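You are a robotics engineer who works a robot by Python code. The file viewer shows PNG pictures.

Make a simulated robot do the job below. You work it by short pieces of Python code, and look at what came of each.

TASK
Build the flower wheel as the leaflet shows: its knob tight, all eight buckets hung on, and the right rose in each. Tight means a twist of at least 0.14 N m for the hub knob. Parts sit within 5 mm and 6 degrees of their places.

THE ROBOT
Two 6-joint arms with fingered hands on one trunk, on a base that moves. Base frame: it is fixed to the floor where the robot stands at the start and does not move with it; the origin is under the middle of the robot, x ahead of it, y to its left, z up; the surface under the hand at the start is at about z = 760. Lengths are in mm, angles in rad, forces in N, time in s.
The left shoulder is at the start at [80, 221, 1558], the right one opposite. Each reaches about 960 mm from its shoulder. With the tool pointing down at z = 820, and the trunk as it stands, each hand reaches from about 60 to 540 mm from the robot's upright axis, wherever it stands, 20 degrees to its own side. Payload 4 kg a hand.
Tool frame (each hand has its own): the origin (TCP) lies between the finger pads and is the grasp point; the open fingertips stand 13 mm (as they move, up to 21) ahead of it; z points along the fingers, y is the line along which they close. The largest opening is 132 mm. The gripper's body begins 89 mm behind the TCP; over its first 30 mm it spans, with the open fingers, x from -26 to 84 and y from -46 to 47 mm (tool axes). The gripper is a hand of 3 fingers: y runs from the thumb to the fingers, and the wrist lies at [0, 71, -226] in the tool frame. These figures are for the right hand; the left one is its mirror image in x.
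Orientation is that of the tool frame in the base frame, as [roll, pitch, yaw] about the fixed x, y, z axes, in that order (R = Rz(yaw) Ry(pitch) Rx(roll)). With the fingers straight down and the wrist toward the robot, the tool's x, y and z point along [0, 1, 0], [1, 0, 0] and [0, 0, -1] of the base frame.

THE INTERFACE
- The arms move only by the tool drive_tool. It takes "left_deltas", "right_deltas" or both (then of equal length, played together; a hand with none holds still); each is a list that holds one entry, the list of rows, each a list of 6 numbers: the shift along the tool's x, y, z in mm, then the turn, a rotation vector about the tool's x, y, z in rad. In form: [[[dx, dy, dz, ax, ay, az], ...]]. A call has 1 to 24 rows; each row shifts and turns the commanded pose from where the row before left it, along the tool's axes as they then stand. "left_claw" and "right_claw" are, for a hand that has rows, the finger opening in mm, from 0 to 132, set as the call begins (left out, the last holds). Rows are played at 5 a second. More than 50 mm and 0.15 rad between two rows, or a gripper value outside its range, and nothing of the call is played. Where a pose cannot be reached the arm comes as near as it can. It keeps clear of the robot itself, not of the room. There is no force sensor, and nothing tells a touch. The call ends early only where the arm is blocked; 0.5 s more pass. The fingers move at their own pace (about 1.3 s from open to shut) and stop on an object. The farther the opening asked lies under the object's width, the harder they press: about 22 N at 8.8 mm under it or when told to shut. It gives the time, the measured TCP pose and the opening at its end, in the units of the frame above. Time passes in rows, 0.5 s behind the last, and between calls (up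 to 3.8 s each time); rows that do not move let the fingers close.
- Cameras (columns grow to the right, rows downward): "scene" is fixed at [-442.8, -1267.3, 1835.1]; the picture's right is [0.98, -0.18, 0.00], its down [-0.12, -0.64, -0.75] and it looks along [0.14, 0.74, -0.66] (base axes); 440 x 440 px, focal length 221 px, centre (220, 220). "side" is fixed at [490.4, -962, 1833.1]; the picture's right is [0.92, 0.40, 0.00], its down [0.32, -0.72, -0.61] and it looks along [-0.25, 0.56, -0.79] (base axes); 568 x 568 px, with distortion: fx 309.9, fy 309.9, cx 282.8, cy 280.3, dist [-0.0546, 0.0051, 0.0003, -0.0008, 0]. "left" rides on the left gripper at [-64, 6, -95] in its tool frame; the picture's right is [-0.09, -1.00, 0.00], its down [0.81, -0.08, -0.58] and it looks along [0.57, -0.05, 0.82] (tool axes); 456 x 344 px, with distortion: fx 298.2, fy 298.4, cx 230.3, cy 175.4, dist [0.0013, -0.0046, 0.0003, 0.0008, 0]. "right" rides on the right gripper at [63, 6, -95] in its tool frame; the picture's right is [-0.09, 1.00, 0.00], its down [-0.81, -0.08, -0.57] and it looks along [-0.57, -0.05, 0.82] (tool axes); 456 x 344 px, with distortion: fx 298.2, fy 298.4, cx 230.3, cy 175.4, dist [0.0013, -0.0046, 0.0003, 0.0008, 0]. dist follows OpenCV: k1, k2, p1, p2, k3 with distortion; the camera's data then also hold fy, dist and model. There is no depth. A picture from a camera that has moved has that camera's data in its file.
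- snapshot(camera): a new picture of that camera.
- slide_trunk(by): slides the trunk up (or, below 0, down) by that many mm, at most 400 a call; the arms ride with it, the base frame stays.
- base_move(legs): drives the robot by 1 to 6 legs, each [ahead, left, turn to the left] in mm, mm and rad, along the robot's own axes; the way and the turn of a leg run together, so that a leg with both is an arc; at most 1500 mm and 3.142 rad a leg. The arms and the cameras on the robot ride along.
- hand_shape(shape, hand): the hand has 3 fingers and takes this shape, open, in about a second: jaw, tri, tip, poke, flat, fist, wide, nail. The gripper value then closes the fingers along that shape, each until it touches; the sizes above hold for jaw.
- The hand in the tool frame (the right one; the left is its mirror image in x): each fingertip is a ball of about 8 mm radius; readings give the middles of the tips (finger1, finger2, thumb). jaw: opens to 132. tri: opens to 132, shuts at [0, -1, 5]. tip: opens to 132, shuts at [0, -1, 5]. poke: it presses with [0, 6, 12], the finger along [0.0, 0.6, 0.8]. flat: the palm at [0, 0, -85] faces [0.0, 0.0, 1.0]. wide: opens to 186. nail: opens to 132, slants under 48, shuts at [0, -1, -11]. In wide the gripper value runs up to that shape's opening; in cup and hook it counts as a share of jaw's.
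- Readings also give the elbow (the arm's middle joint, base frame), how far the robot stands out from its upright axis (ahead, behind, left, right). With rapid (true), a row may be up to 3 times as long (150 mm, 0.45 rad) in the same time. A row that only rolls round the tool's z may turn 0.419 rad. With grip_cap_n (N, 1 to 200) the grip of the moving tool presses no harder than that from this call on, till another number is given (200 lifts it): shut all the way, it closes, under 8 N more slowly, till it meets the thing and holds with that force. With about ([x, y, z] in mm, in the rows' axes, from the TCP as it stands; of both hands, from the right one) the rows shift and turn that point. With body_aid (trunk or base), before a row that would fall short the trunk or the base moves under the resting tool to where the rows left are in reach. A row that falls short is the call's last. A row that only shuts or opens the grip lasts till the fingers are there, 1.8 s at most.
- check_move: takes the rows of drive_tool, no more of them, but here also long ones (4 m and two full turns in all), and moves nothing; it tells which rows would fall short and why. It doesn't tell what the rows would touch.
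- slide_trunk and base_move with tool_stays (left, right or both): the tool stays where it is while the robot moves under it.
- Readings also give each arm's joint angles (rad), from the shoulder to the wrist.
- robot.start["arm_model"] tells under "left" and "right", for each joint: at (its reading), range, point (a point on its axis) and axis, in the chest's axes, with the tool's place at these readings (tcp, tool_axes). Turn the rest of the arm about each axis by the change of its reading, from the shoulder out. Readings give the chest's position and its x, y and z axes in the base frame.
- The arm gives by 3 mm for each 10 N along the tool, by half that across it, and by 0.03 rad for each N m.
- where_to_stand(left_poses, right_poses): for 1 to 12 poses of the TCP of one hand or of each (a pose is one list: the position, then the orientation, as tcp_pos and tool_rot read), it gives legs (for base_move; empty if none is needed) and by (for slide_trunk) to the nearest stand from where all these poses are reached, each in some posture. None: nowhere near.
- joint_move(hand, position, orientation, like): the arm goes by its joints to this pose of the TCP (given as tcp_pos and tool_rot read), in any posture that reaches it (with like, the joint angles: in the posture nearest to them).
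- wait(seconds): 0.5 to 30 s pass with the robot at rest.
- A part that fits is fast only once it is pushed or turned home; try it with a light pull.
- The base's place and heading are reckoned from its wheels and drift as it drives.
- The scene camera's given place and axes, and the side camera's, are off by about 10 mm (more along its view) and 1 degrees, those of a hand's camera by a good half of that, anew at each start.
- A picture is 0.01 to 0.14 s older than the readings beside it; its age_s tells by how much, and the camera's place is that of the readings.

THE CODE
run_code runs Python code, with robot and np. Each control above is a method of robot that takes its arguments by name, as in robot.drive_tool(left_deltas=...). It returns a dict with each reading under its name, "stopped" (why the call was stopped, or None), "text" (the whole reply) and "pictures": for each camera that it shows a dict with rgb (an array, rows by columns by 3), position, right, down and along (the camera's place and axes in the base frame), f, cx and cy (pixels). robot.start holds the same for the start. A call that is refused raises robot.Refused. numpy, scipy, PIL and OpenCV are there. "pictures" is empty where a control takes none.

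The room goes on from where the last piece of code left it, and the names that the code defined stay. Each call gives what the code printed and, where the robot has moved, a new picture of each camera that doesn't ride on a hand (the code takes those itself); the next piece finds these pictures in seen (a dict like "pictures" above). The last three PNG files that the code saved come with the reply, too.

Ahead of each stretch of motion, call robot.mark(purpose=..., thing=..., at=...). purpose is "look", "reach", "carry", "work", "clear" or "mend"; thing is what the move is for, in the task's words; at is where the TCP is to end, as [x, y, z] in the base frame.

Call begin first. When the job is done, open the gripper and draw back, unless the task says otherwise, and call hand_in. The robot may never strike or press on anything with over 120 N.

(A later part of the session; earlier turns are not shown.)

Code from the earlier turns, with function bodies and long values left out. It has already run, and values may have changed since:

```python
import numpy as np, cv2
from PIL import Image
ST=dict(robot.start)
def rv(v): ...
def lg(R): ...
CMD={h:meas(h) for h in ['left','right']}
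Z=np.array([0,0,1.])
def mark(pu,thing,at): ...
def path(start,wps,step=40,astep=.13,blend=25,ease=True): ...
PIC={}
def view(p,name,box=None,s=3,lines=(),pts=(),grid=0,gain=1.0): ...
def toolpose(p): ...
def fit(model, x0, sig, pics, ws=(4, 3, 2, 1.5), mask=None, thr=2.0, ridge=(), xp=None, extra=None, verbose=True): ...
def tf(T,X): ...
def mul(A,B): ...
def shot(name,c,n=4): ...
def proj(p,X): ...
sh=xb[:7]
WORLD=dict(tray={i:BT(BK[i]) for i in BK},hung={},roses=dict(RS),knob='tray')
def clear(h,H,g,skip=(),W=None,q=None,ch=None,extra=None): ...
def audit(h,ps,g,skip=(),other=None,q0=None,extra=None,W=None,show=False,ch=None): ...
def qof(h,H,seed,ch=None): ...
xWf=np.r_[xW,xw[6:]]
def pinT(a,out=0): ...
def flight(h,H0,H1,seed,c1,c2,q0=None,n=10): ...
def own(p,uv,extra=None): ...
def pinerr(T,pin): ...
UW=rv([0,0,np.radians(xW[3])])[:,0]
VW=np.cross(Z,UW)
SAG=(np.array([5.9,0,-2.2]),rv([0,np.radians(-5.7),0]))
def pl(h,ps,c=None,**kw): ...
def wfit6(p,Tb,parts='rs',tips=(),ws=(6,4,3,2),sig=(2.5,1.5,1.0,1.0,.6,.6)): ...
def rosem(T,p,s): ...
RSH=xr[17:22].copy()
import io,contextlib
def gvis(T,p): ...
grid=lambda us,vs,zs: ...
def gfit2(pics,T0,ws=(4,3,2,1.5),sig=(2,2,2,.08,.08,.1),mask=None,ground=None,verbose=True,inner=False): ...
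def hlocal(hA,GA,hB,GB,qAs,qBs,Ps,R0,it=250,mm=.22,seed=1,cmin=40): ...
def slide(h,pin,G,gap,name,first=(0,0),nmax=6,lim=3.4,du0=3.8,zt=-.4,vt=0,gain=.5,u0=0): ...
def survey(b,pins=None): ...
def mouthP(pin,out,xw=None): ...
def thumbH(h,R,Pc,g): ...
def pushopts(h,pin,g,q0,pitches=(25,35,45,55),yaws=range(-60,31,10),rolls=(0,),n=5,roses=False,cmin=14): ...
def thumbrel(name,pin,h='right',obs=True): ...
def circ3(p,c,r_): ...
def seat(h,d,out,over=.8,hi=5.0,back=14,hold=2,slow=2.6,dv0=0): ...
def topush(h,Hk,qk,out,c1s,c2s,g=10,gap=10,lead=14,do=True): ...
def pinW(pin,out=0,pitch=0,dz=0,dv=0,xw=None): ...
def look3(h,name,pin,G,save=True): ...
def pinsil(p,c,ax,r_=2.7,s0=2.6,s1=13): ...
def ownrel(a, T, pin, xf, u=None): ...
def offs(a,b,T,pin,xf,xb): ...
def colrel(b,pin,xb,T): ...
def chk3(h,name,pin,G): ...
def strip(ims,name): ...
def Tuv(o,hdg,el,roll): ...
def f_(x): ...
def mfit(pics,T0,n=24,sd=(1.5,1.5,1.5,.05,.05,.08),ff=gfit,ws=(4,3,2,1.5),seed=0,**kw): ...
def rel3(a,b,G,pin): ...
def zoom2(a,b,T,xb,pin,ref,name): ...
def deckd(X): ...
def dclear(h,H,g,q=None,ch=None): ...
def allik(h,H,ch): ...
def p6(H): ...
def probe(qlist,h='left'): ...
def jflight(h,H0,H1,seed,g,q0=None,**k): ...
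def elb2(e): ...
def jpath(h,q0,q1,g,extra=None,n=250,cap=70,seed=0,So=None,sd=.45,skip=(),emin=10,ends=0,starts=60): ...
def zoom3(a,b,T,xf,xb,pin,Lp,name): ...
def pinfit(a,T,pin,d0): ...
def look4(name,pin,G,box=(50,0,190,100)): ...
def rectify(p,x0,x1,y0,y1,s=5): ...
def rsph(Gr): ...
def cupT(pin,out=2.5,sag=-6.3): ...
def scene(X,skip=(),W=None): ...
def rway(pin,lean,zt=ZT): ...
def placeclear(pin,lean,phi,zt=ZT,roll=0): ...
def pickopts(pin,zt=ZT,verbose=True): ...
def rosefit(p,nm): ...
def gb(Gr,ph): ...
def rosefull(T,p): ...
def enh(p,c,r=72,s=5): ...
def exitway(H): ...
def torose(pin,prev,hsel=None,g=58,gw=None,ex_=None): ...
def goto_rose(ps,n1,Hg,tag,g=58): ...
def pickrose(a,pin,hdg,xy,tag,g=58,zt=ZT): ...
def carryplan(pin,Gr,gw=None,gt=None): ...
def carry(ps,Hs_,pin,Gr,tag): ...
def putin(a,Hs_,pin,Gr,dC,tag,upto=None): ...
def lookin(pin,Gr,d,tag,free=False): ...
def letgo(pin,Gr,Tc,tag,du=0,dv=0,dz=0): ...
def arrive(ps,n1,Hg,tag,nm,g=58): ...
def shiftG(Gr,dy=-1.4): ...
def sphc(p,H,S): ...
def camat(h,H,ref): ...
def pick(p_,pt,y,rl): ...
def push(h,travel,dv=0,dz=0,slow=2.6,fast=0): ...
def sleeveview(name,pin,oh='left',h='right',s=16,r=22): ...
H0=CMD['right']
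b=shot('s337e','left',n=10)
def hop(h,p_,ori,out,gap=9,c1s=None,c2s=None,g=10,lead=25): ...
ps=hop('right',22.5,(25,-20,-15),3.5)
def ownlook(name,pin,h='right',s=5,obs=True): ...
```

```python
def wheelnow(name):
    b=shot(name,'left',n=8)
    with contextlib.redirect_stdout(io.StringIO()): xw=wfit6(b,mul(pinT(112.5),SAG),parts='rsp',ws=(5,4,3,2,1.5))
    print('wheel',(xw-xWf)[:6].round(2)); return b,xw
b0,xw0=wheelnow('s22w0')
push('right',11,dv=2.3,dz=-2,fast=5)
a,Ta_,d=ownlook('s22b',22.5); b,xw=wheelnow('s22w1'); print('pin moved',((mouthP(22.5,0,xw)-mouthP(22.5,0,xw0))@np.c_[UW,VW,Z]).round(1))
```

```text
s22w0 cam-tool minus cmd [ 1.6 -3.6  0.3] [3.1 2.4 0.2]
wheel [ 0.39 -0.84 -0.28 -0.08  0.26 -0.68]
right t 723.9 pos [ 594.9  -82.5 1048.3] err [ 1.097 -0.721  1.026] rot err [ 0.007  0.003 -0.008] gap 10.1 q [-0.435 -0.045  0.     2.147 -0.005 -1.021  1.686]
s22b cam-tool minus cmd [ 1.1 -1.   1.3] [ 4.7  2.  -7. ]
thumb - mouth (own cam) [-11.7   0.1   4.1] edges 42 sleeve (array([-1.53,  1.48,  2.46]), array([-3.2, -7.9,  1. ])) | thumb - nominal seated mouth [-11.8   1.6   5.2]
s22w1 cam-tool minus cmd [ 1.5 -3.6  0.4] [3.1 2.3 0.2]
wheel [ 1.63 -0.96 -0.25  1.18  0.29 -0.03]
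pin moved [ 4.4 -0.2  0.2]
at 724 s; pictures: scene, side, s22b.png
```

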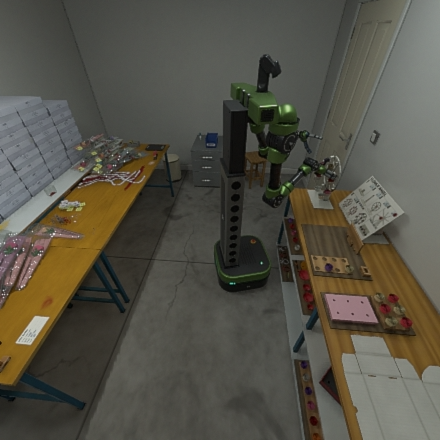

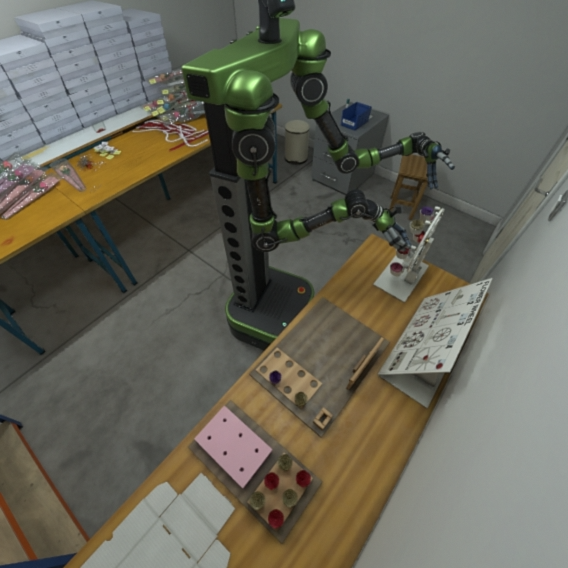

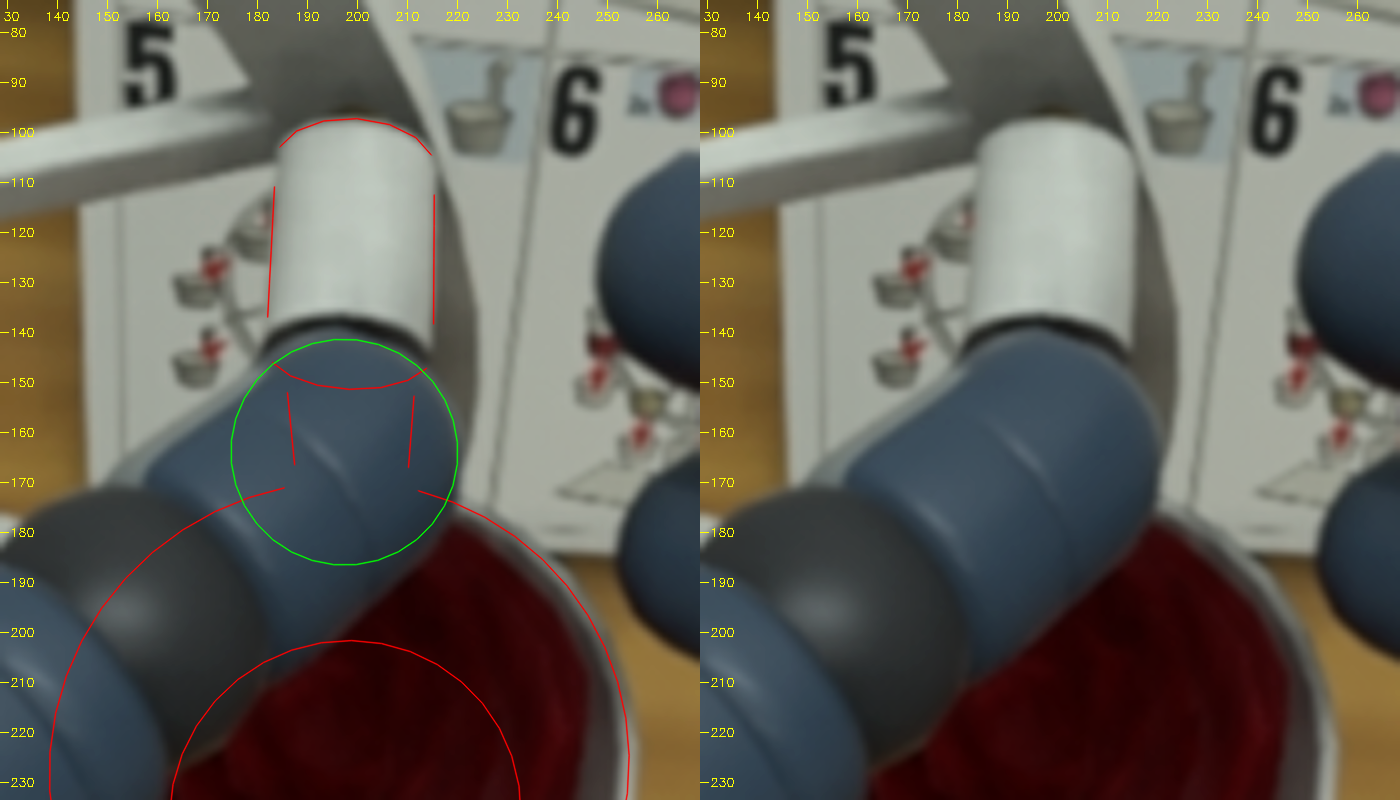

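```python
H0=CMD['right']; ps=[(H0[0]+Z*z_+UW*u_,H0[1]) for z_,u_ in ((1.0,0),(2.0,0),(2.6,0))]
mark('work','bucket',ps[-1][0]); pl('right',ps)
a,Ta_,d=ownlook('s22c',22.5); b,xw=wheelnow('s22w2'); print('pin moved',((mouthP(22.5,0,xw)-mouthP(22.5,0,xw0))@np.c_[UW,VW,Z]).round(1))
```

```text
right t 724.6 pos [ 592.9  -84.2 1051.4] err [-0.903 -2.421  1.526] rot err [ 0.007  0.003 -0.008] gap 10.1 q [-0.433 -0.045  0.     2.15  -0.002 -1.026  1.684]
s22c cam-tool minus cmd [ 0.7 -3.7  1.5] [ 6.2  3.1 -5.9]
thumb - mouth (own cam) [-11.8  -0.7   5.9] edges 33 sleeve (array([-0.99, -1.11,  3.23]), array([-0.3, -6.8, -1.1])) | thumb - nominal seated mouth [-11.5  -1.1   8. ]
s22w2 cam-tool minus cmd [ 1.4 -3.6  0.4] [3.1 2.2 0.1]
wheel [ 1.41 -1.18 -0.34  1.07  0.26 -0.19]
pin moved [ 3.9 -0.4  0.1]
at 725 s; pictures: scene, side, s22c.png
```

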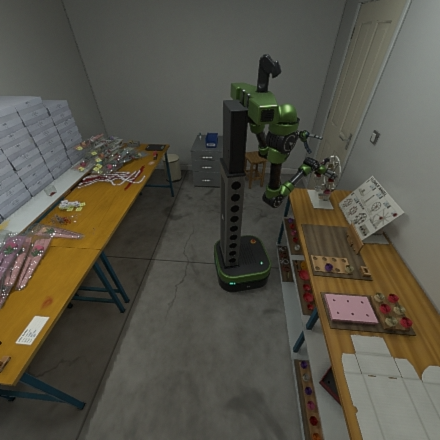

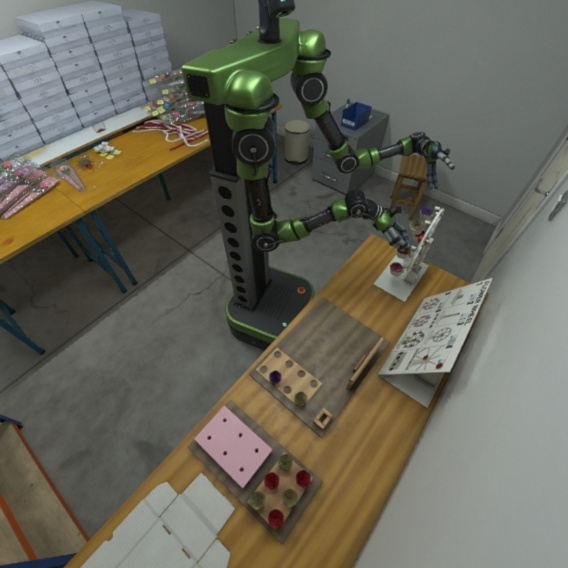

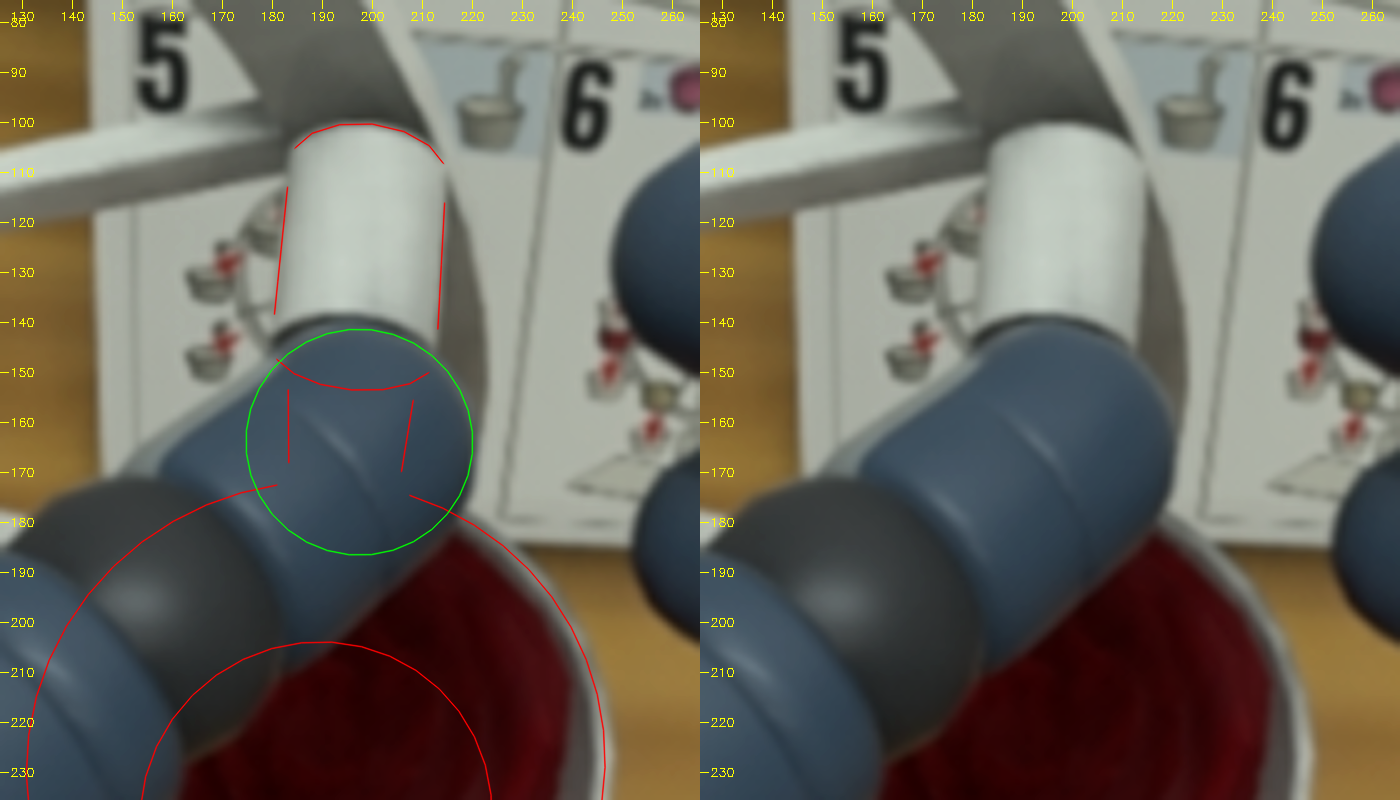

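```python
print(ST['clock'] if 'clock' in ST else '', CMD['right'][0], ST['right_tcp_pos'])
ims=[]
for k in ('s22a','s22b','s22c'):
    p=PIC[k]; ims.append(view(p,None,box=(140,55,250,150),s=5,gain=1.5,grid=10))
Image.fromarray(np.hstack(ims)).save('s22cmp.png')
view(PIC['s22c'],'s22full.png',s=3)
```

```text
724.6 [ 593.803  -81.779 1049.874] [592.9, -84.2, 1051.4]
at 725 s; pictures: s22cmp.png, s22full.png
```

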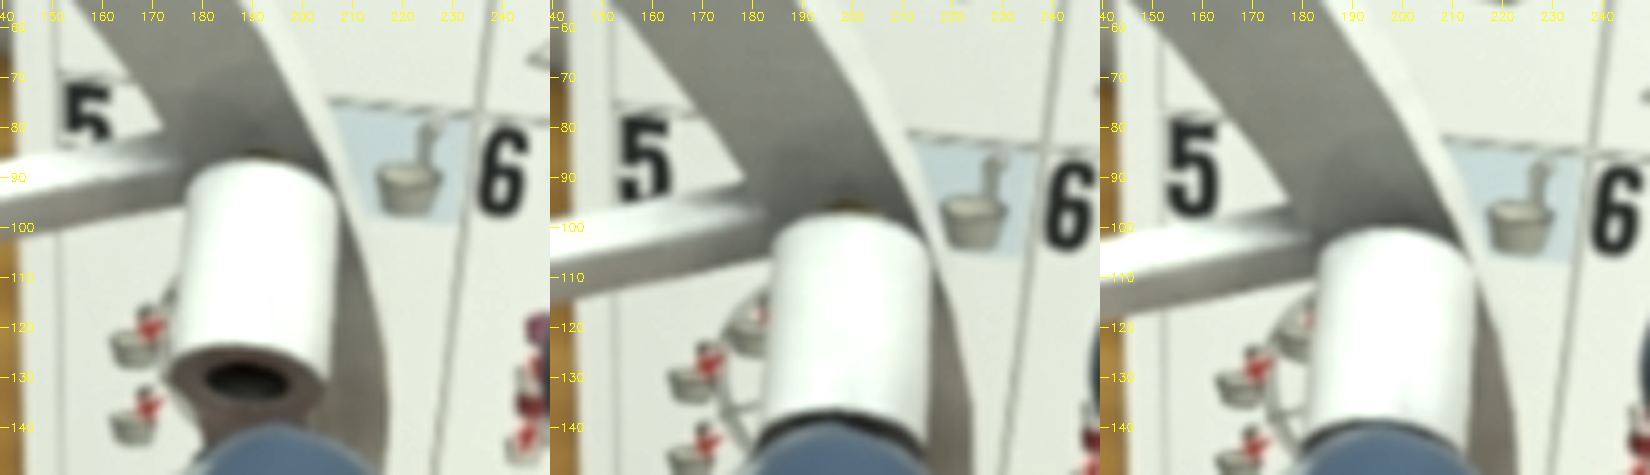

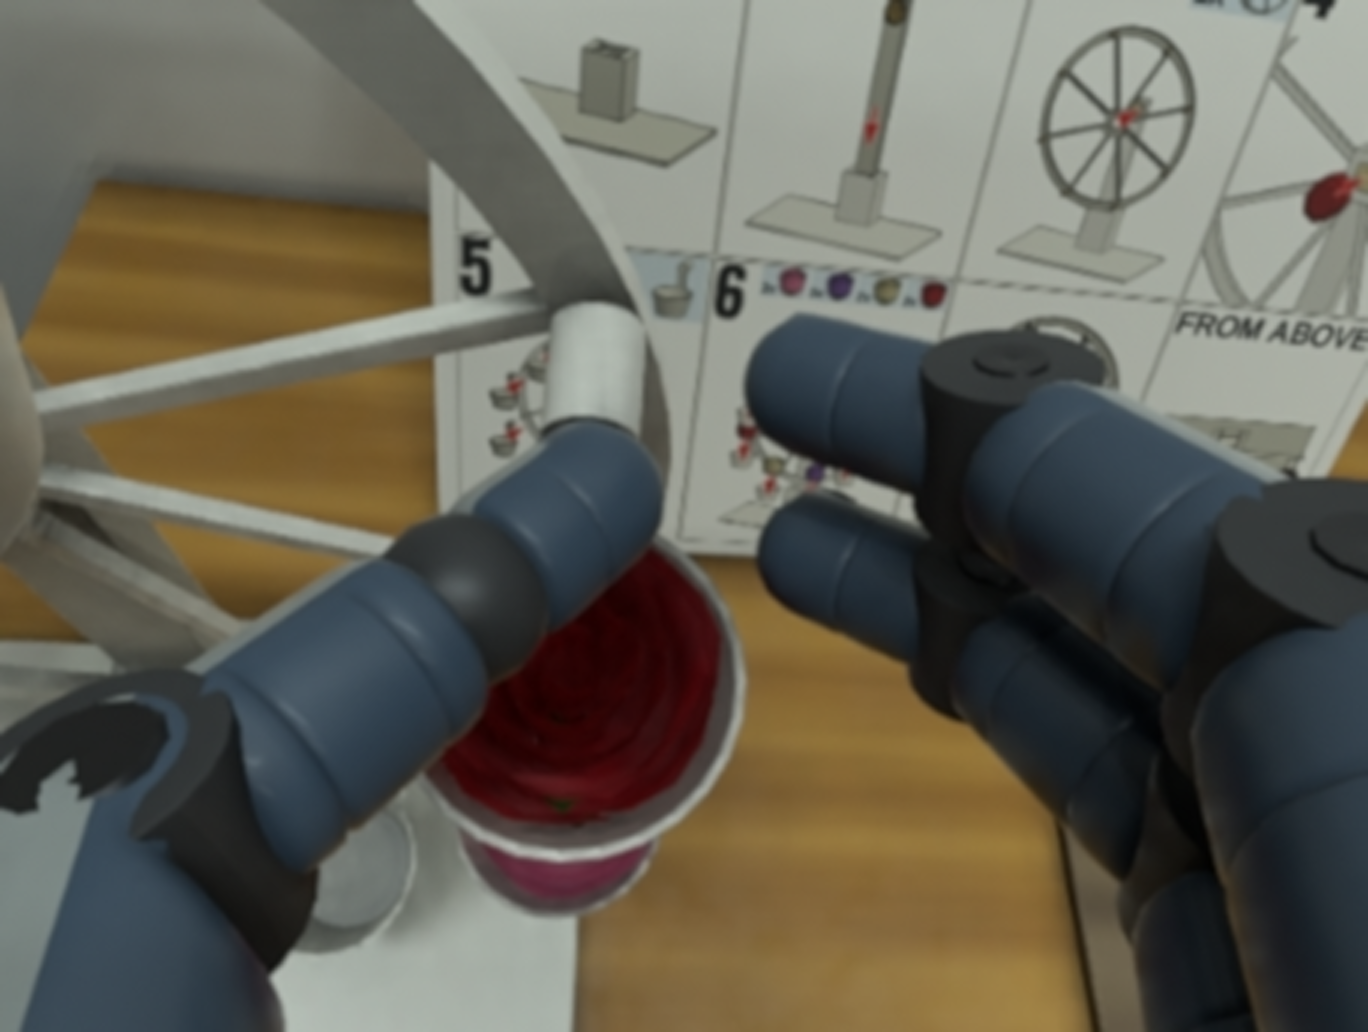

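```python
H0=CMD['right']; ps=[(H0[0]+UW*u_,H0[1]) for u_ in (1.2,2.4,3.4,3.4)]
mark('work','bucket',ps[-1][0]); pl('right',ps)
a,Ta_,d=ownlook('s22d',22.5); b,xw=wheelnow('s22w3'); print('pin moved',((mouthP(22.5,0,xw)-mouthP(22.5,0,xw0))@np.c_[UW,VW,Z]).round(1))
ims=[]
for k in ('s22a','s22c','s22d'):
    p=PIC[k]; ims.append(view(p,None,box=(140,55,250,150),s=4.5,gain=1.5,grid=10))
Image.fromarray(np.hstack(ims)).save('s22cmp2.png')
```

```text
right t 725.5 pos [ 597.3  -85.2 1051.4] err [ 0.221 -2.508  1.526] rot err [ 0.007  0.003 -0.008] gap 10.1 q [-0.426 -0.04   0.     2.145  0.007 -1.026  1.677]
s22d cam-tool minus cmd [ 1.6 -2.4 -0.7] [ 6.   3.7 -3.8]
thumb - mouth (own cam) [-5.  -0.9  3. ] edges 19 sleeve (array([-3.88,  0.85,  3.85]), array([ 0.2, -6.2, -0.3])) | thumb - nominal seated mouth [-7.6  0.4  5.8]
s22w3 cam-tool minus cmd [ 1.4 -3.6  0.4] [3.1 2.2 0.2]
wheel [ 1.56 -1.43 -0.19  1.32  0.26  0.01]
pin moved [ 4.8 -0.7  0.3]
at 726 s; pictures: scene, side, s22d.png, s22cmp2.png
```

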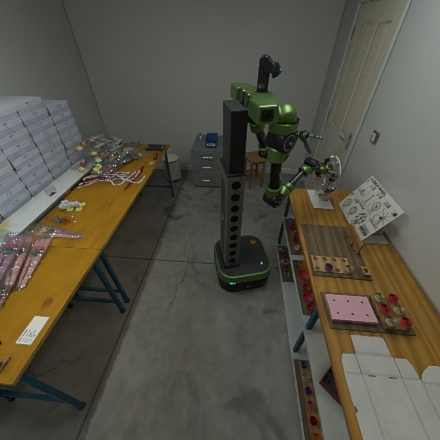

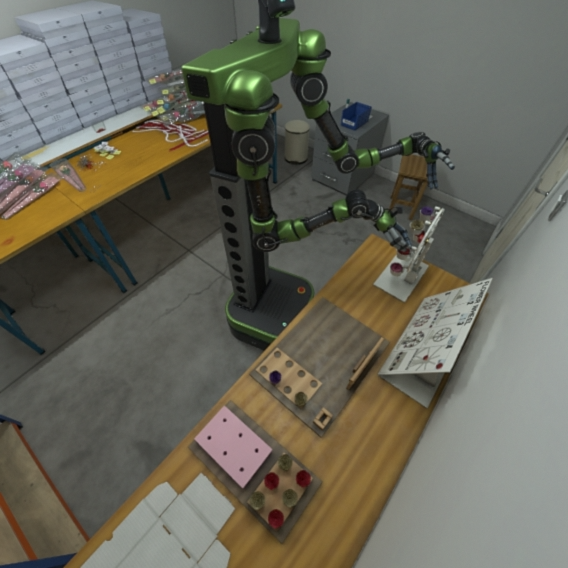

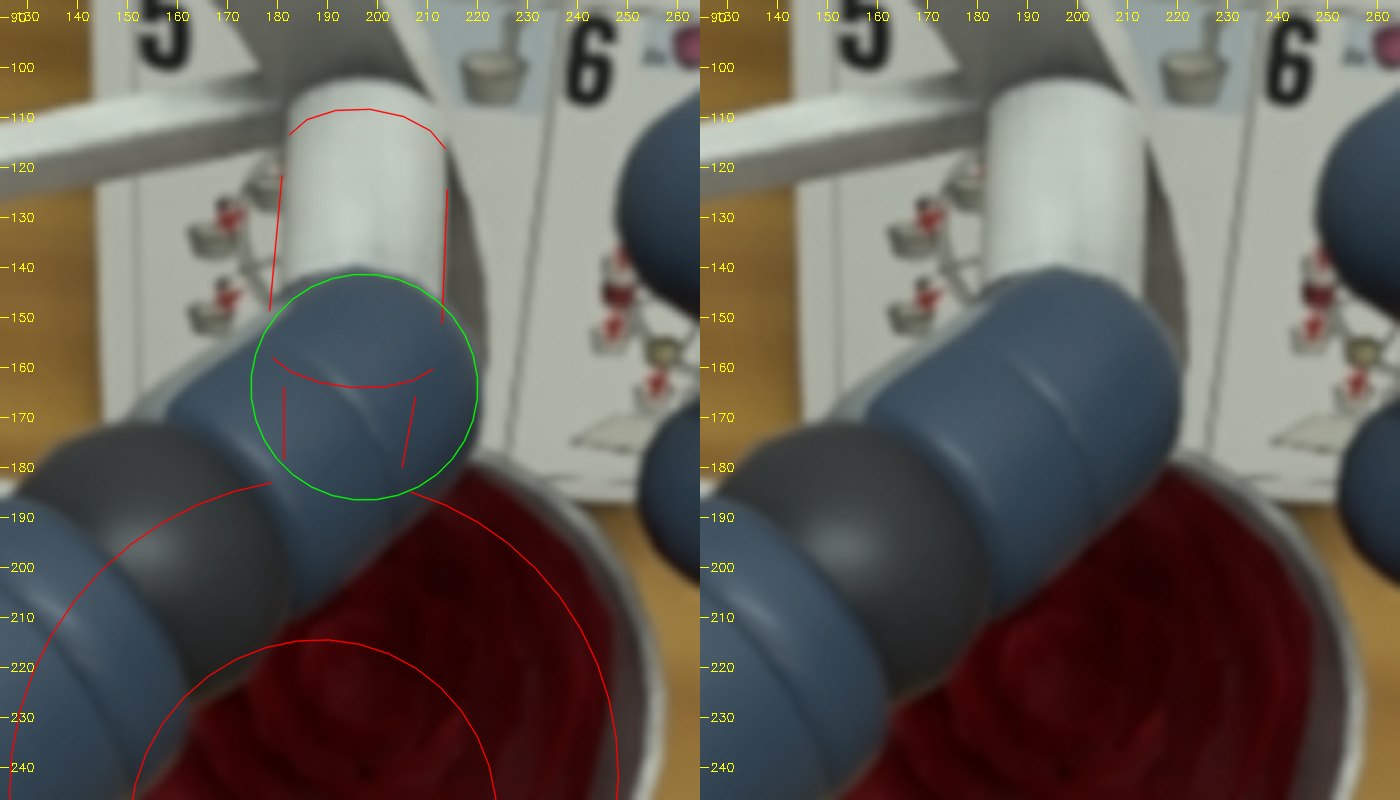

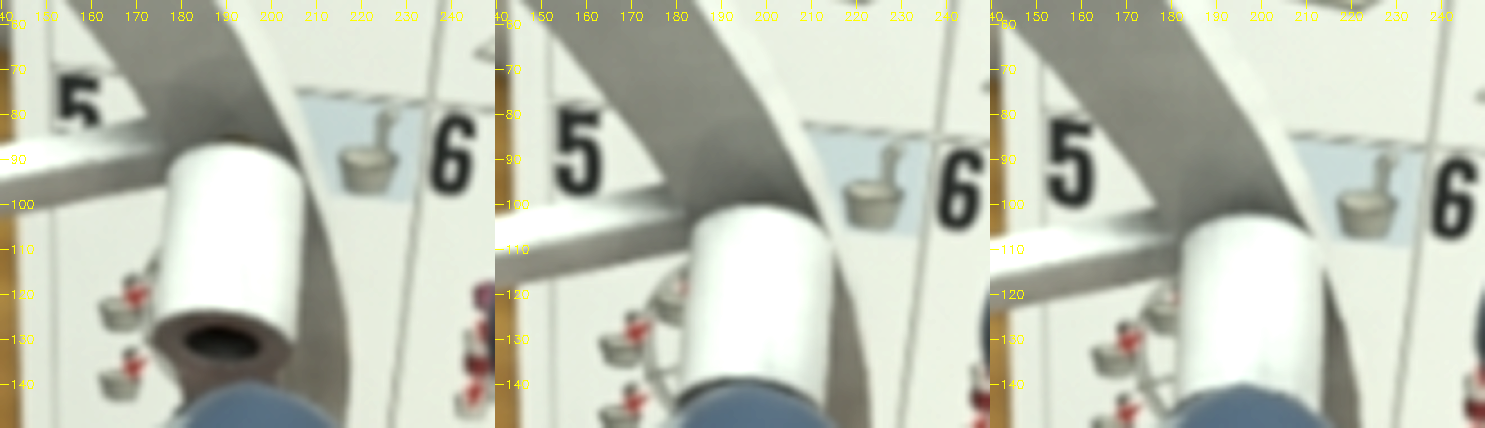

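```python
WORLD['hung'][22.5]=cupT(22.5,0.8,-5.2)
def easeoff(h,back=30): H0=CMD[h]; return [(H0[0]-UW*d_,H0[1]) for d_ in (1.3,2.8,4.5,6.5,10,16,23,back)]
def hop(h,p_,ori,out,H0=None,gap=8,c1s=None,c2s=None,g=10,lead=25,show=True,cap=24):
    H0=H0 or CMD[h]; q0=qof(h,H0,ST[h+'_joint angles'])
    o_=pick(p_,*ori); Hk,qk=o_[6],o_[7]
    Hp=(Hk[0]-UW*(2+out+gap+4)+Z*.5,Hk[1]); Hp2=(Hp[0]-UW*lead+Z*4,Hp[1])
    c1,c2=bestflight2(h,H0,Hp2,qk,g,c1s or grid([-30,-60,-90],[0,30],[0,20]),c2s or grid([-10,-40,-70],[0,-30],[0,20]),cap=cap,lam=.05,q0=q0)
    ps=path(H0,flight(h,H0,Hp2,qk,c1,c2,q0=q0),step=30,astep=.12,ease=True)[:-1]; ps+=path(ps[-1],[Hp2,Hp],step=13,blend=4,ease=False)+[Hp]
    Q=audit(h,ps,g,show=show,q0=q0); return ps
pe=easeoff('right'); ps=hop('right',67.5,(25,-10,0),3.0,H0=pe[-1])
```

```text
[(array([-30.,  30.,  20.]), array([-10., -30.,   0.]), np.float64(27.9), 107, np.float64(0.29), 97), (array([-30.,   0.,  20.]), array([-10.,   0.,   0.]), np.float64(28.7), 107, np.float64(0.3), 95)]
0 [ 563.  -63. 1059.] [-0.51 -0.1   2.22 -0.04 -1.03  1.74] 23 r22.5 340 84
1 [ 559.  -46. 1079.] [-0.53 -0.08  2.25 -0.03 -1.03  1.77] 20 h67.5 323 85
2 [ 562.  -32. 1101.] [-0.54 -0.05  2.27 -0.01 -1.03  1.8 ] 18 r67.5 307 87
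3 [ 572.  -16. 1119.] [-0.55  0.01  2.26  0.01 -1.03  1.83] 19 r67.5 287 92
4 [ 580.   -9. 1121.] [-0.55  0.03  2.24  0.02 -1.03  1.84] 18 r67.5 277 95
5 [ 591.  -12. 1119.] [-0.53  0.05  2.21  0.05 -1.02  1.82] 12 r67.5 275 98
6 [ 602.  -15. 1117.] [-0.5   0.07  2.18  0.08 -1.01  1.8 ] 9 h67.5 274 102
7 [ 602.  -15. 1117.] [-0.5   0.07  2.18  0.08 -1.01  1.8 ] 9 h67.5 274 102
right n 8 ikerr 0.000 margin 0.29 step 0.05 clear 9 h67.5 @6 hands 274 elbow 84 q [-0.5   0.07  2.18  0.08 -1.01  1.8 ]
at 726 s; pictures: none, as the robot has not moved
```

```python
mark('clear','bucket',pe[-1][0]); pl('right',pe,quiet=True)
mark('reach','bucket',ps[-1][0]); pl('right',ps)
a,Ta_,d=ownlook('s67a',67.5)
b0=shot('s67w0','left',n=8); xw0,L_=survey(b0)
th=tf(toolpose(a),np.array(ST['right_fingertips'][2])); c=proj(b0,mouthP(67.5,0,xw0))
view(b0,'s67w0.png',box=(c[0]-30,c[1]-35,c[0]+30,c[1]+30),s=14,gain=1.1,lines=[circ3(b0,th,8)],pts=[mouthP(67.5,0,xw0),mouthP(67.5,-17,xw0)],grid=5)
```

```text
right t 729.6 pos [ 602.9  -17.2 1117.4] err [ 0.424 -2.244  0.176] rot err [ 0.005  0.005 -0.004] gap 10.0 q [-0.503  0.066  0.     2.194  0.073 -1.021  1.808]
s67a cam-tool minus cmd [ 1.5 -3.3  0.6] [ 3.3  5.3 -4.9]
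thumb - mouth (own cam) [-14.6  -3.4   5.9] edges 41 sleeve (array([-8.01, -0.05,  3.64]), array([  4.5, -11.4,   0.1])) | thumb - nominal seated mouth [-20.4  -2.8   7. ]
s67w0 cam-tool minus cmd [ 1.6 -3.6  0.2] [3.  2.4 0.2]
wheel [ 0.34 -1.07 -0.3  -0.08  0.31 -0.7 ]
112.5 out 4.4 sag -8.7 swing -1.8 yaw -0.2 dz 0.4 sd [0.24 0.34 0.66 1.21 0.22] 106
67.5 out 2.1 sag -9.4 swing 0.4 yaw 0.2 dz 1.1 sd [0.37 0.52 0.78 1.41 0.28] 82
337.5 out 0.2 sag -3.7 swing -0.2 yaw -0.4 dz 0.3 sd [0.3  0.61 0.87 1.19 0.39] 80
292.5 out 3.1 sag -7.1 swing -1.0 yaw 0.3 dz 0.6 sd [0.41 0.66 0.69 1.05 0.42] 99
22.5 out -0.3 sag -5.7 swing -2.2 yaw -0.4 dz 0.3 sd [0.64 0.71 0.86 1.43 0.54] 59
247.5 out 1.6 sag -5.8 swing 0.8 yaw -0.9 dz 0.2 sd [0.42 0.66 0.9  1.1  0.55] 47
202.5 out 2.8 sag -7.7 swing -2.9 yaw 1.1 dz 0.6 sd [0.21 0.42 0.54 0.69 0.35] 108
157.5 out 0.3 sag -5.0 swing 2.5 yaw -0.5 dz -0.1 sd [0.23 0.4  0.6  0.92 0.25] 107
at 730 s; pictures: scene, side, s67a.png, s67w0.png
```

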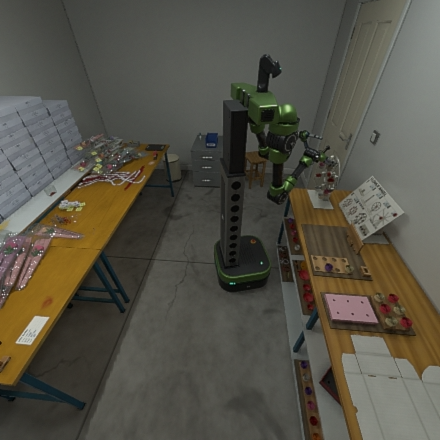

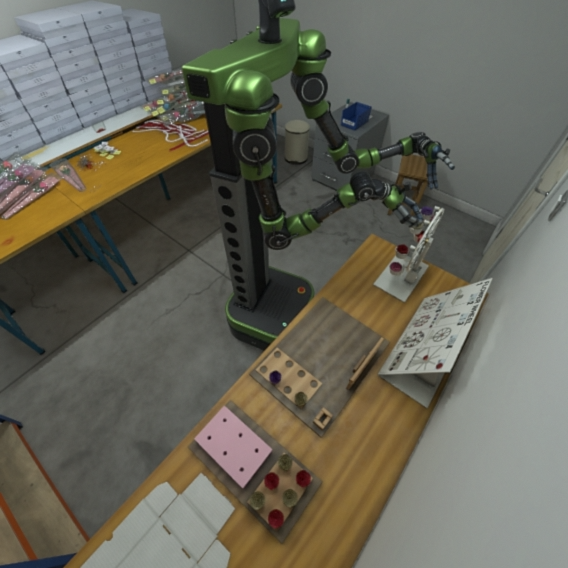

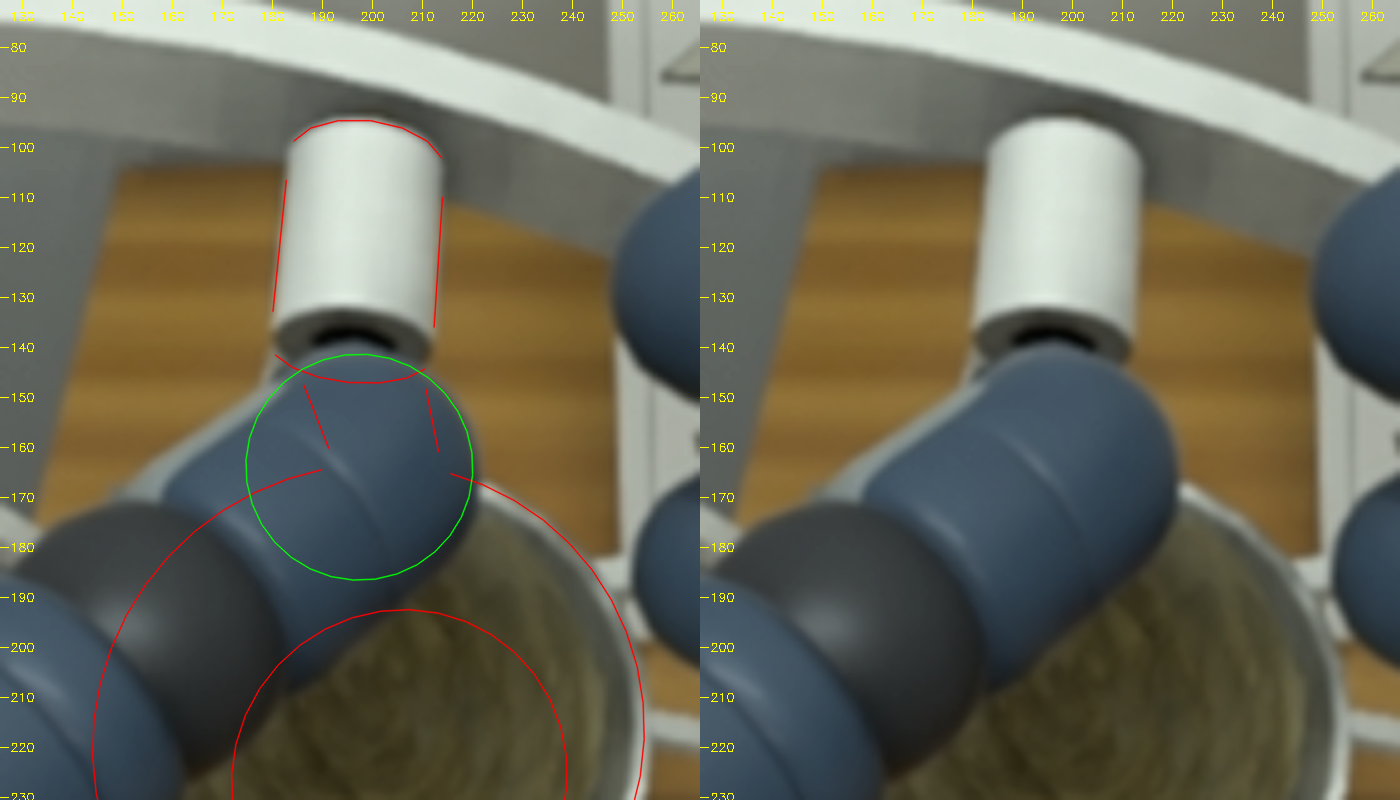

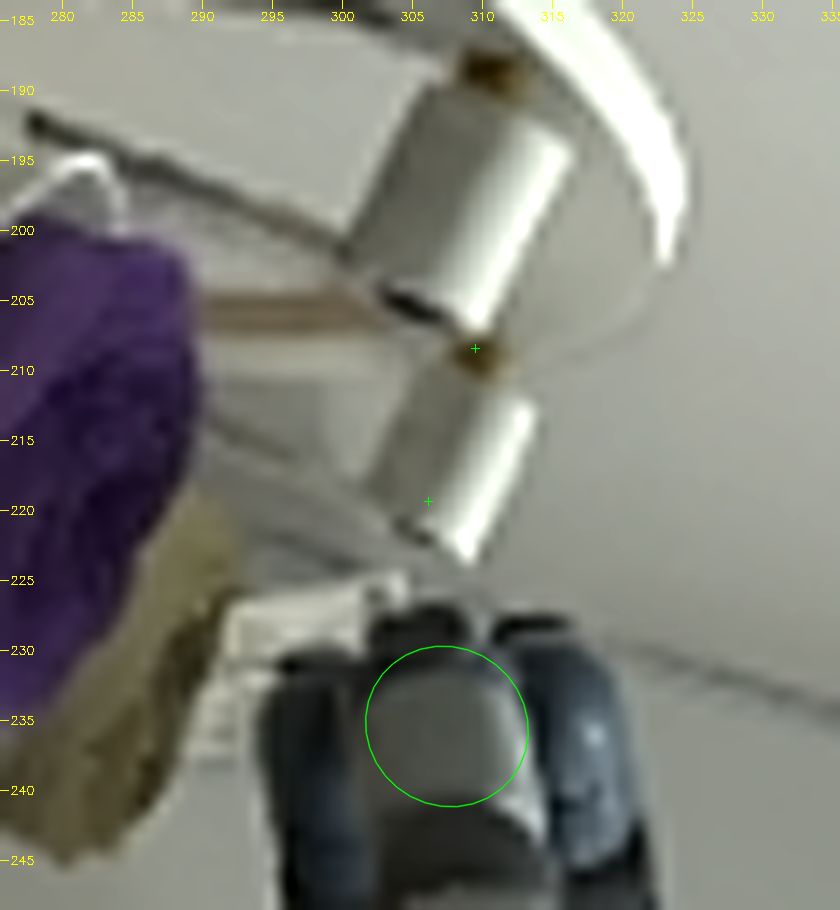

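```python
push('right',12,dv=.8,dz=0,fast=2.5,slow=2.4)
a,Ta_,d=ownlook('s67b',67.5); b,xw=wheelnow('s67w1'); print('pin moved',((mouthP(67.5,0,xw)-mouthP(67.5,0,xw0))@np.c_[UW,VW,Z]).round(1))
th=tf(toolpose(a),np.array(ST['right_fingertips'][2]))
view(b,'s67w1.png',box=(c[0]-30,c[1]-35,c[0]+30,c[1]+30),s=14,gain=1.1,lines=[circ3(b,th,8)],pts=[mouthP(67.5,0,xw),mouthP(67.5,-17,xw)],grid=5)
```

```text
right t 731.1 pos [ 615.2  -18.9 1116.9] err [ 0.949 -1.494 -0.324] rot err [ 0.003  0.005 -0.003] gap 10.2 q [-0.483  0.089  0.     2.168  0.096 -1.018  1.789]
s67b cam-tool minus cmd [ 0.8 -1.6  0. ] [ 3.5  4.8 -4.7]
thumb - mouth (own cam) [-11.   -2.9   6.1] edges 35 sleeve (array([-0.47,  2.15,  1.45]), array([ 2. , -6.5,  1.2])) | thumb - nominal seated mouth [-9.4 -0.6  6.4]
s67w1 cam-tool minus cmd [ 1.5 -3.5  0.4] [3.1 2.3 0.2]
wheel [ 1.95 -0.94 -0.41  0.68  0.17  0.22]
pin moved [4.1 0.6 0.3]
at 731 s; pictures: scene, side, s67b.png, s67w1.png
```

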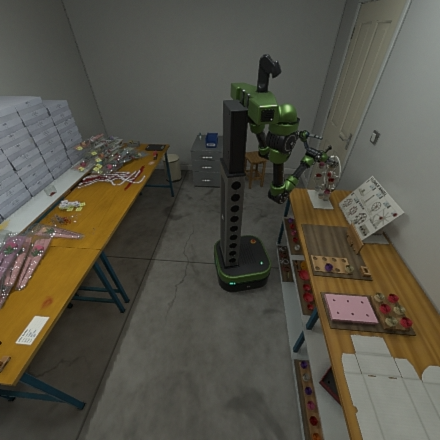

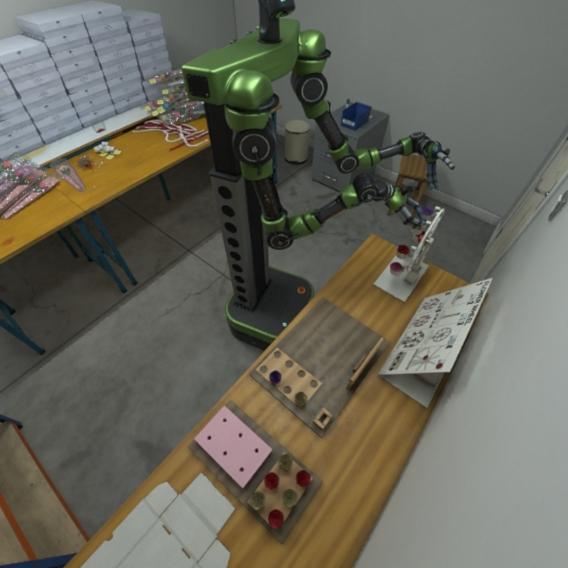

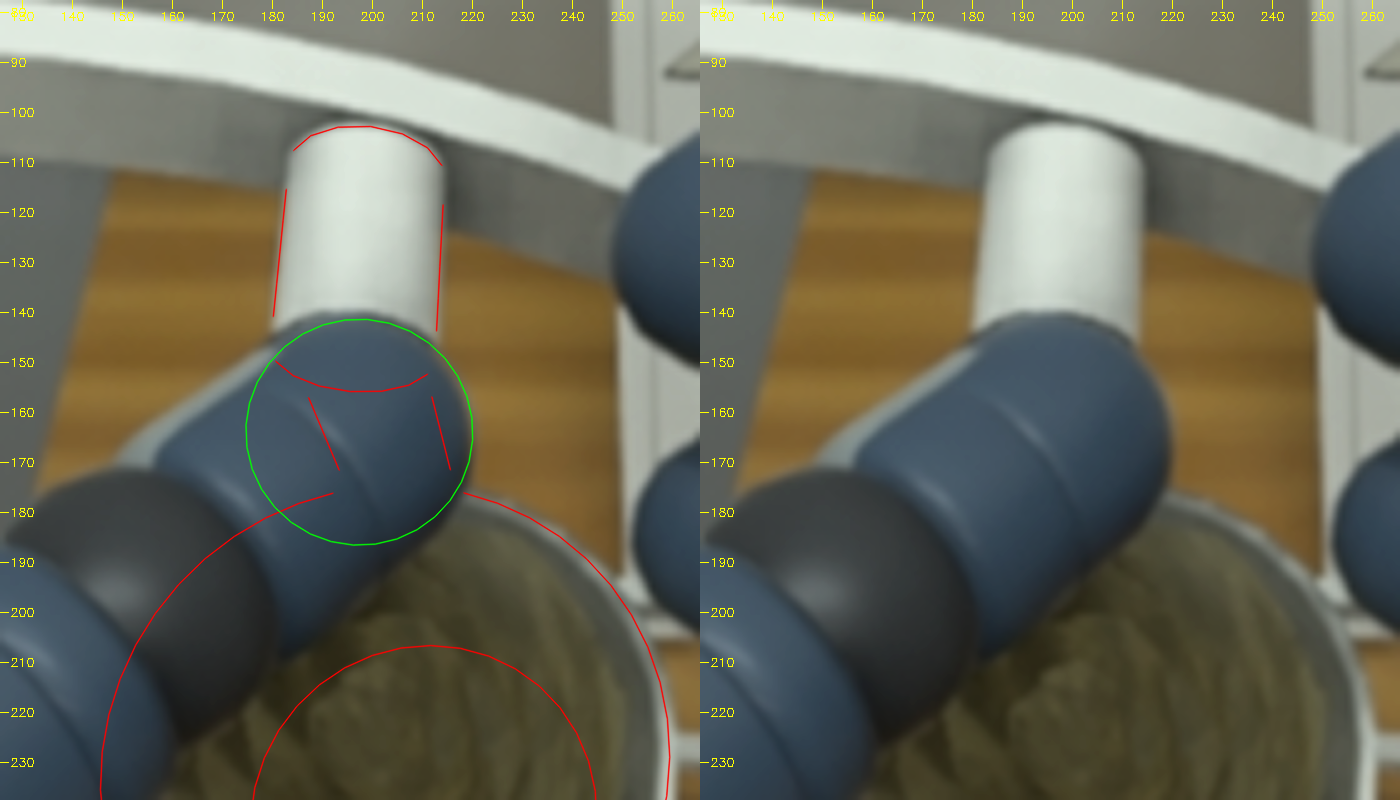

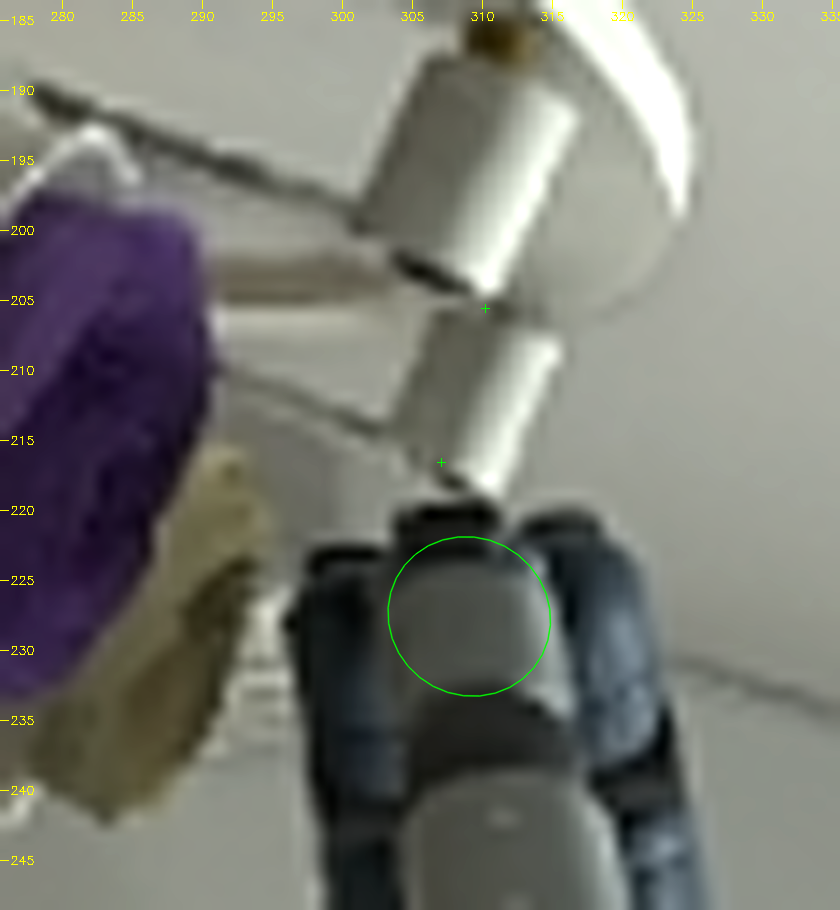

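```python
WORLD['hung'][67.5]=cupT(67.5,0.8,-5.5)
pe=easeoff('right'); ps=hop('right',112.5,(20,-10,0),4.5,H0=pe[-1],c1s=grid([-20,-40,-60],[10,40],[0,15]),c2s=grid([-10,-30,-50],[-10,-40],[0,15]))
```

```text
[(array([-20.,  40.,   0.]), array([-10., -40.,   0.]), np.float64(29.6), 102, np.float64(0.35), 124), (array([-20.,  40.,   0.]), array([-10., -10.,   0.]), np.float64(28.6), 102, np.float64(0.35), 124)]
0 [ 583.    6. 1117.] [-0.57  0.04  2.21  0.01 -1.    1.85] 9 r67.5 263 94
1 [ 583.   31. 1119.] [-0.63  0.07  2.16 -0.06 -0.97  1.89] 14 r67.5 242 93
2 [ 589.   56. 1120.] [-0.68  0.11  2.1  -0.13 -0.93  1.94] 28 r67.5 218 93
3 [ 599.   79. 1121.] [-0.72  0.16  2.03 -0.2  -0.9   1.98] 22 r112.5 192 95
4 [ 605.   87. 1121.] [-0.73  0.18  1.99 -0.22 -0.88  1.99] 18 r112.5 182 97
5 [ 616.   84. 1119.] [-0.71  0.19  1.97 -0.19 -0.87  1.97] 12 r112.5 179 101
6 [ 628.   81. 1117.] [-0.68  0.21  1.94 -0.16 -0.85  1.94] 8 r112.5 177 105
7 [ 628.   81. 1117.] [-0.68  0.21  1.94 -0.16 -0.85  1.94] 8 r112.5 177 105
right n 8 ikerr 0.000 margin 0.36 step 0.08 clear 8 r112.5 @6 hands 177 elbow 93 q [-0.68  0.21  1.94 -0.16 -0.85  1.94]
at 731 s; pictures: none, as the robot has not moved
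```

```python
def fine(h,H0,ps,g,n=5,skip=()):
    out=[]; A=H0
    for B in ps:
        for t in np.linspace(0,1,n+1)[1:]:
            H=(A[0]*(1-t)+B[0]*t,A[1]@rv(lg(A[1].T@B[1])*t)); c_=clear(h,H,g,skip); out.append((round(c_[0],1),c_[1]))
        A=B
    return [min(out[i:i+n]) for i in range(0,len(out),n)]
def easeoff(h,back=34,up=12): H0=CMD[h]; return [(H0[0]-UW*d_+Z*z_*up,H0[1]) for d_,z_ in ((1.3,0),(2.8,0),(4.5,0),(6.5,0),(10,0),(17,.25),(25,.6),(back,1))]
pe=easeoff('right'); ps=hop('right',112.5,(20,-10,0),4.5,H0=pe[-1],c1s=grid([-20,-40],[10,40],[10,20]),c2s=grid([-10,-30],[-10,-40],[15,25]),show=False)
print(fine('right',CMD['right'],pe+ps,10,skip=('wheel',)))
```

```text
[(array([-20.,  40.,  10.]), array([-10., -40.,  15.]), np.float64(40.9), 104, np.float64(0.32), 126), (array([-20.,  40.,  10.]), array([-10., -10.,  15.]), np.float64(41.0), 106, np.float64(0.32), 127)]
right n 8 ikerr 0.000 margin 0.33 step 0.09 clear 8 r112.5 @6 hands 177 elbow 94 q [-0.68  0.21  1.94 -0.16 -0.85  1.94]
[(np.float64(-0.6), 'h67.5'), (np.float64(0.6), 'h67.5'), (np.float64(2.0), 'h67.5'), (np.float64(3.7), 'h67.5'), (np.float64(5.9), 'h67.5'), (np.float64(7.3), 'r67.5'), (np.float64(10.7), 'r67.5'), (np.float64(16.4), 'r67.5'), (np.float64(21.7), 'r67.5'), (np.float64(22.2), 'r67.5'), (np.float64(28.0), 'r67.5'), (np.float64(24.6), 'r112.5'), (np.float64(18.0), 'r112.5'), (np.float64(11.8), 'r112.5'), (np.float64(8.5), 'r112.5'), (np.float64(8.5), 'r112.5')]
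at 731 s; pictures: none, as the robot has not moved
```

```python
def obs(name,pin,a,xw,b,c=None,h='right',s=12):
    th=tf(toolpose(a),np.array(ST[h+'_fingertips'][2])); c=proj(b,mouthP(pin,0,xw)) if c is None else c
    view(b,name+'.png',box=(c[0]-35,c[1]-35,c[0]+35,c[1]+38),s=s,gain=1.1,lines=[circ3(b,th,8)],pts=[mouthP(pin,0,xw),mouthP(pin,-17,xw)],grid=5); return c
mark('clear','bucket',pe[-1][0]); pl('right',pe,quiet=True)
mark('reach','bucket',ps[-1][0]); pl('right',ps)
a,Ta_,d=ownlook('s112a',112.5)
b0=shot('s112w0','left',n=8); xw0,L_=survey(b0); c=obs('s112w0',112.5,a,xw0,b0)
```

```text
right t 735.2 pos [ 628.7   81.2 1116.9] err [ 0.968 -0.001 -0.494] rot err [ 0.001  0.003 -0.003] gap 10.6 q [-0.691  0.208  0.     1.951 -0.176 -0.862  1.955]
s112a cam-tool minus cmd [-0.4 -2.   1.1] [ 0.7  4.1 -2.5]
thumb - mouth (own cam) [-18.2  -2.8   8.1] edges 41 sleeve (array([-7.89,  0.14,  1.79]), array([ -4.6, -10.2,  -0.7])) | thumb - nominal seated mouth [-24.1  -2.1   7.4]
s112w0 cam-tool minus cmd [ 1.3 -1.9  1.6] [ 1.9  2.1 -1.6]
wheel [-0.07 -0.53  0.68 -0.18  0.46 -0.66]
112.5 out 4.9 sag -8.7 swing -1.6 yaw -1.0 dz 0.5 sd [0.23 0.36 0.67 1.2  0.23] 111
67.5 out 0.2 sag -7.5 swing 1.2 yaw -0.1 dz 1.2 sd [0.34 0.56 0.84 1.39 0.36] 75
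337.5 out 0.4 sag -3.8 swing -0.0 yaw 0.2 dz 0.7 sd [0.33 0.64 0.89 1.23 0.4 ] 86
292.5 out 3.6 sag -7.3 swing -1.0 yaw 0.8 dz 0.9 sd [0.46 0.68 0.63 1.05 0.43] 99
22.5 out -0.4 sag -5.2 swing -2.2 yaw -0.2 dz 0.5 sd [0.69 0.73 0.91 1.43 0.54] 55
247.5 out 2.0 sag -6.5 swing 1.0 yaw -0.5 dz 0.2 sd [0.41 0.67 0.98 1.12 0.55] 47
202.5 out 3.0 sag -7.9 swing -3.4 yaw 0.7 dz 0.4 sd [0.22 0.4  0.52 0.68 0.37] 113
157.5 out 0.9 sag -5.2 swing 2.9 yaw -0.8 dz -0.2 sd [0.24 0.41 0.56 0.95 0.25] 101
at 735 s; pictures: scene, side, s112a.png, s112w0.png
```

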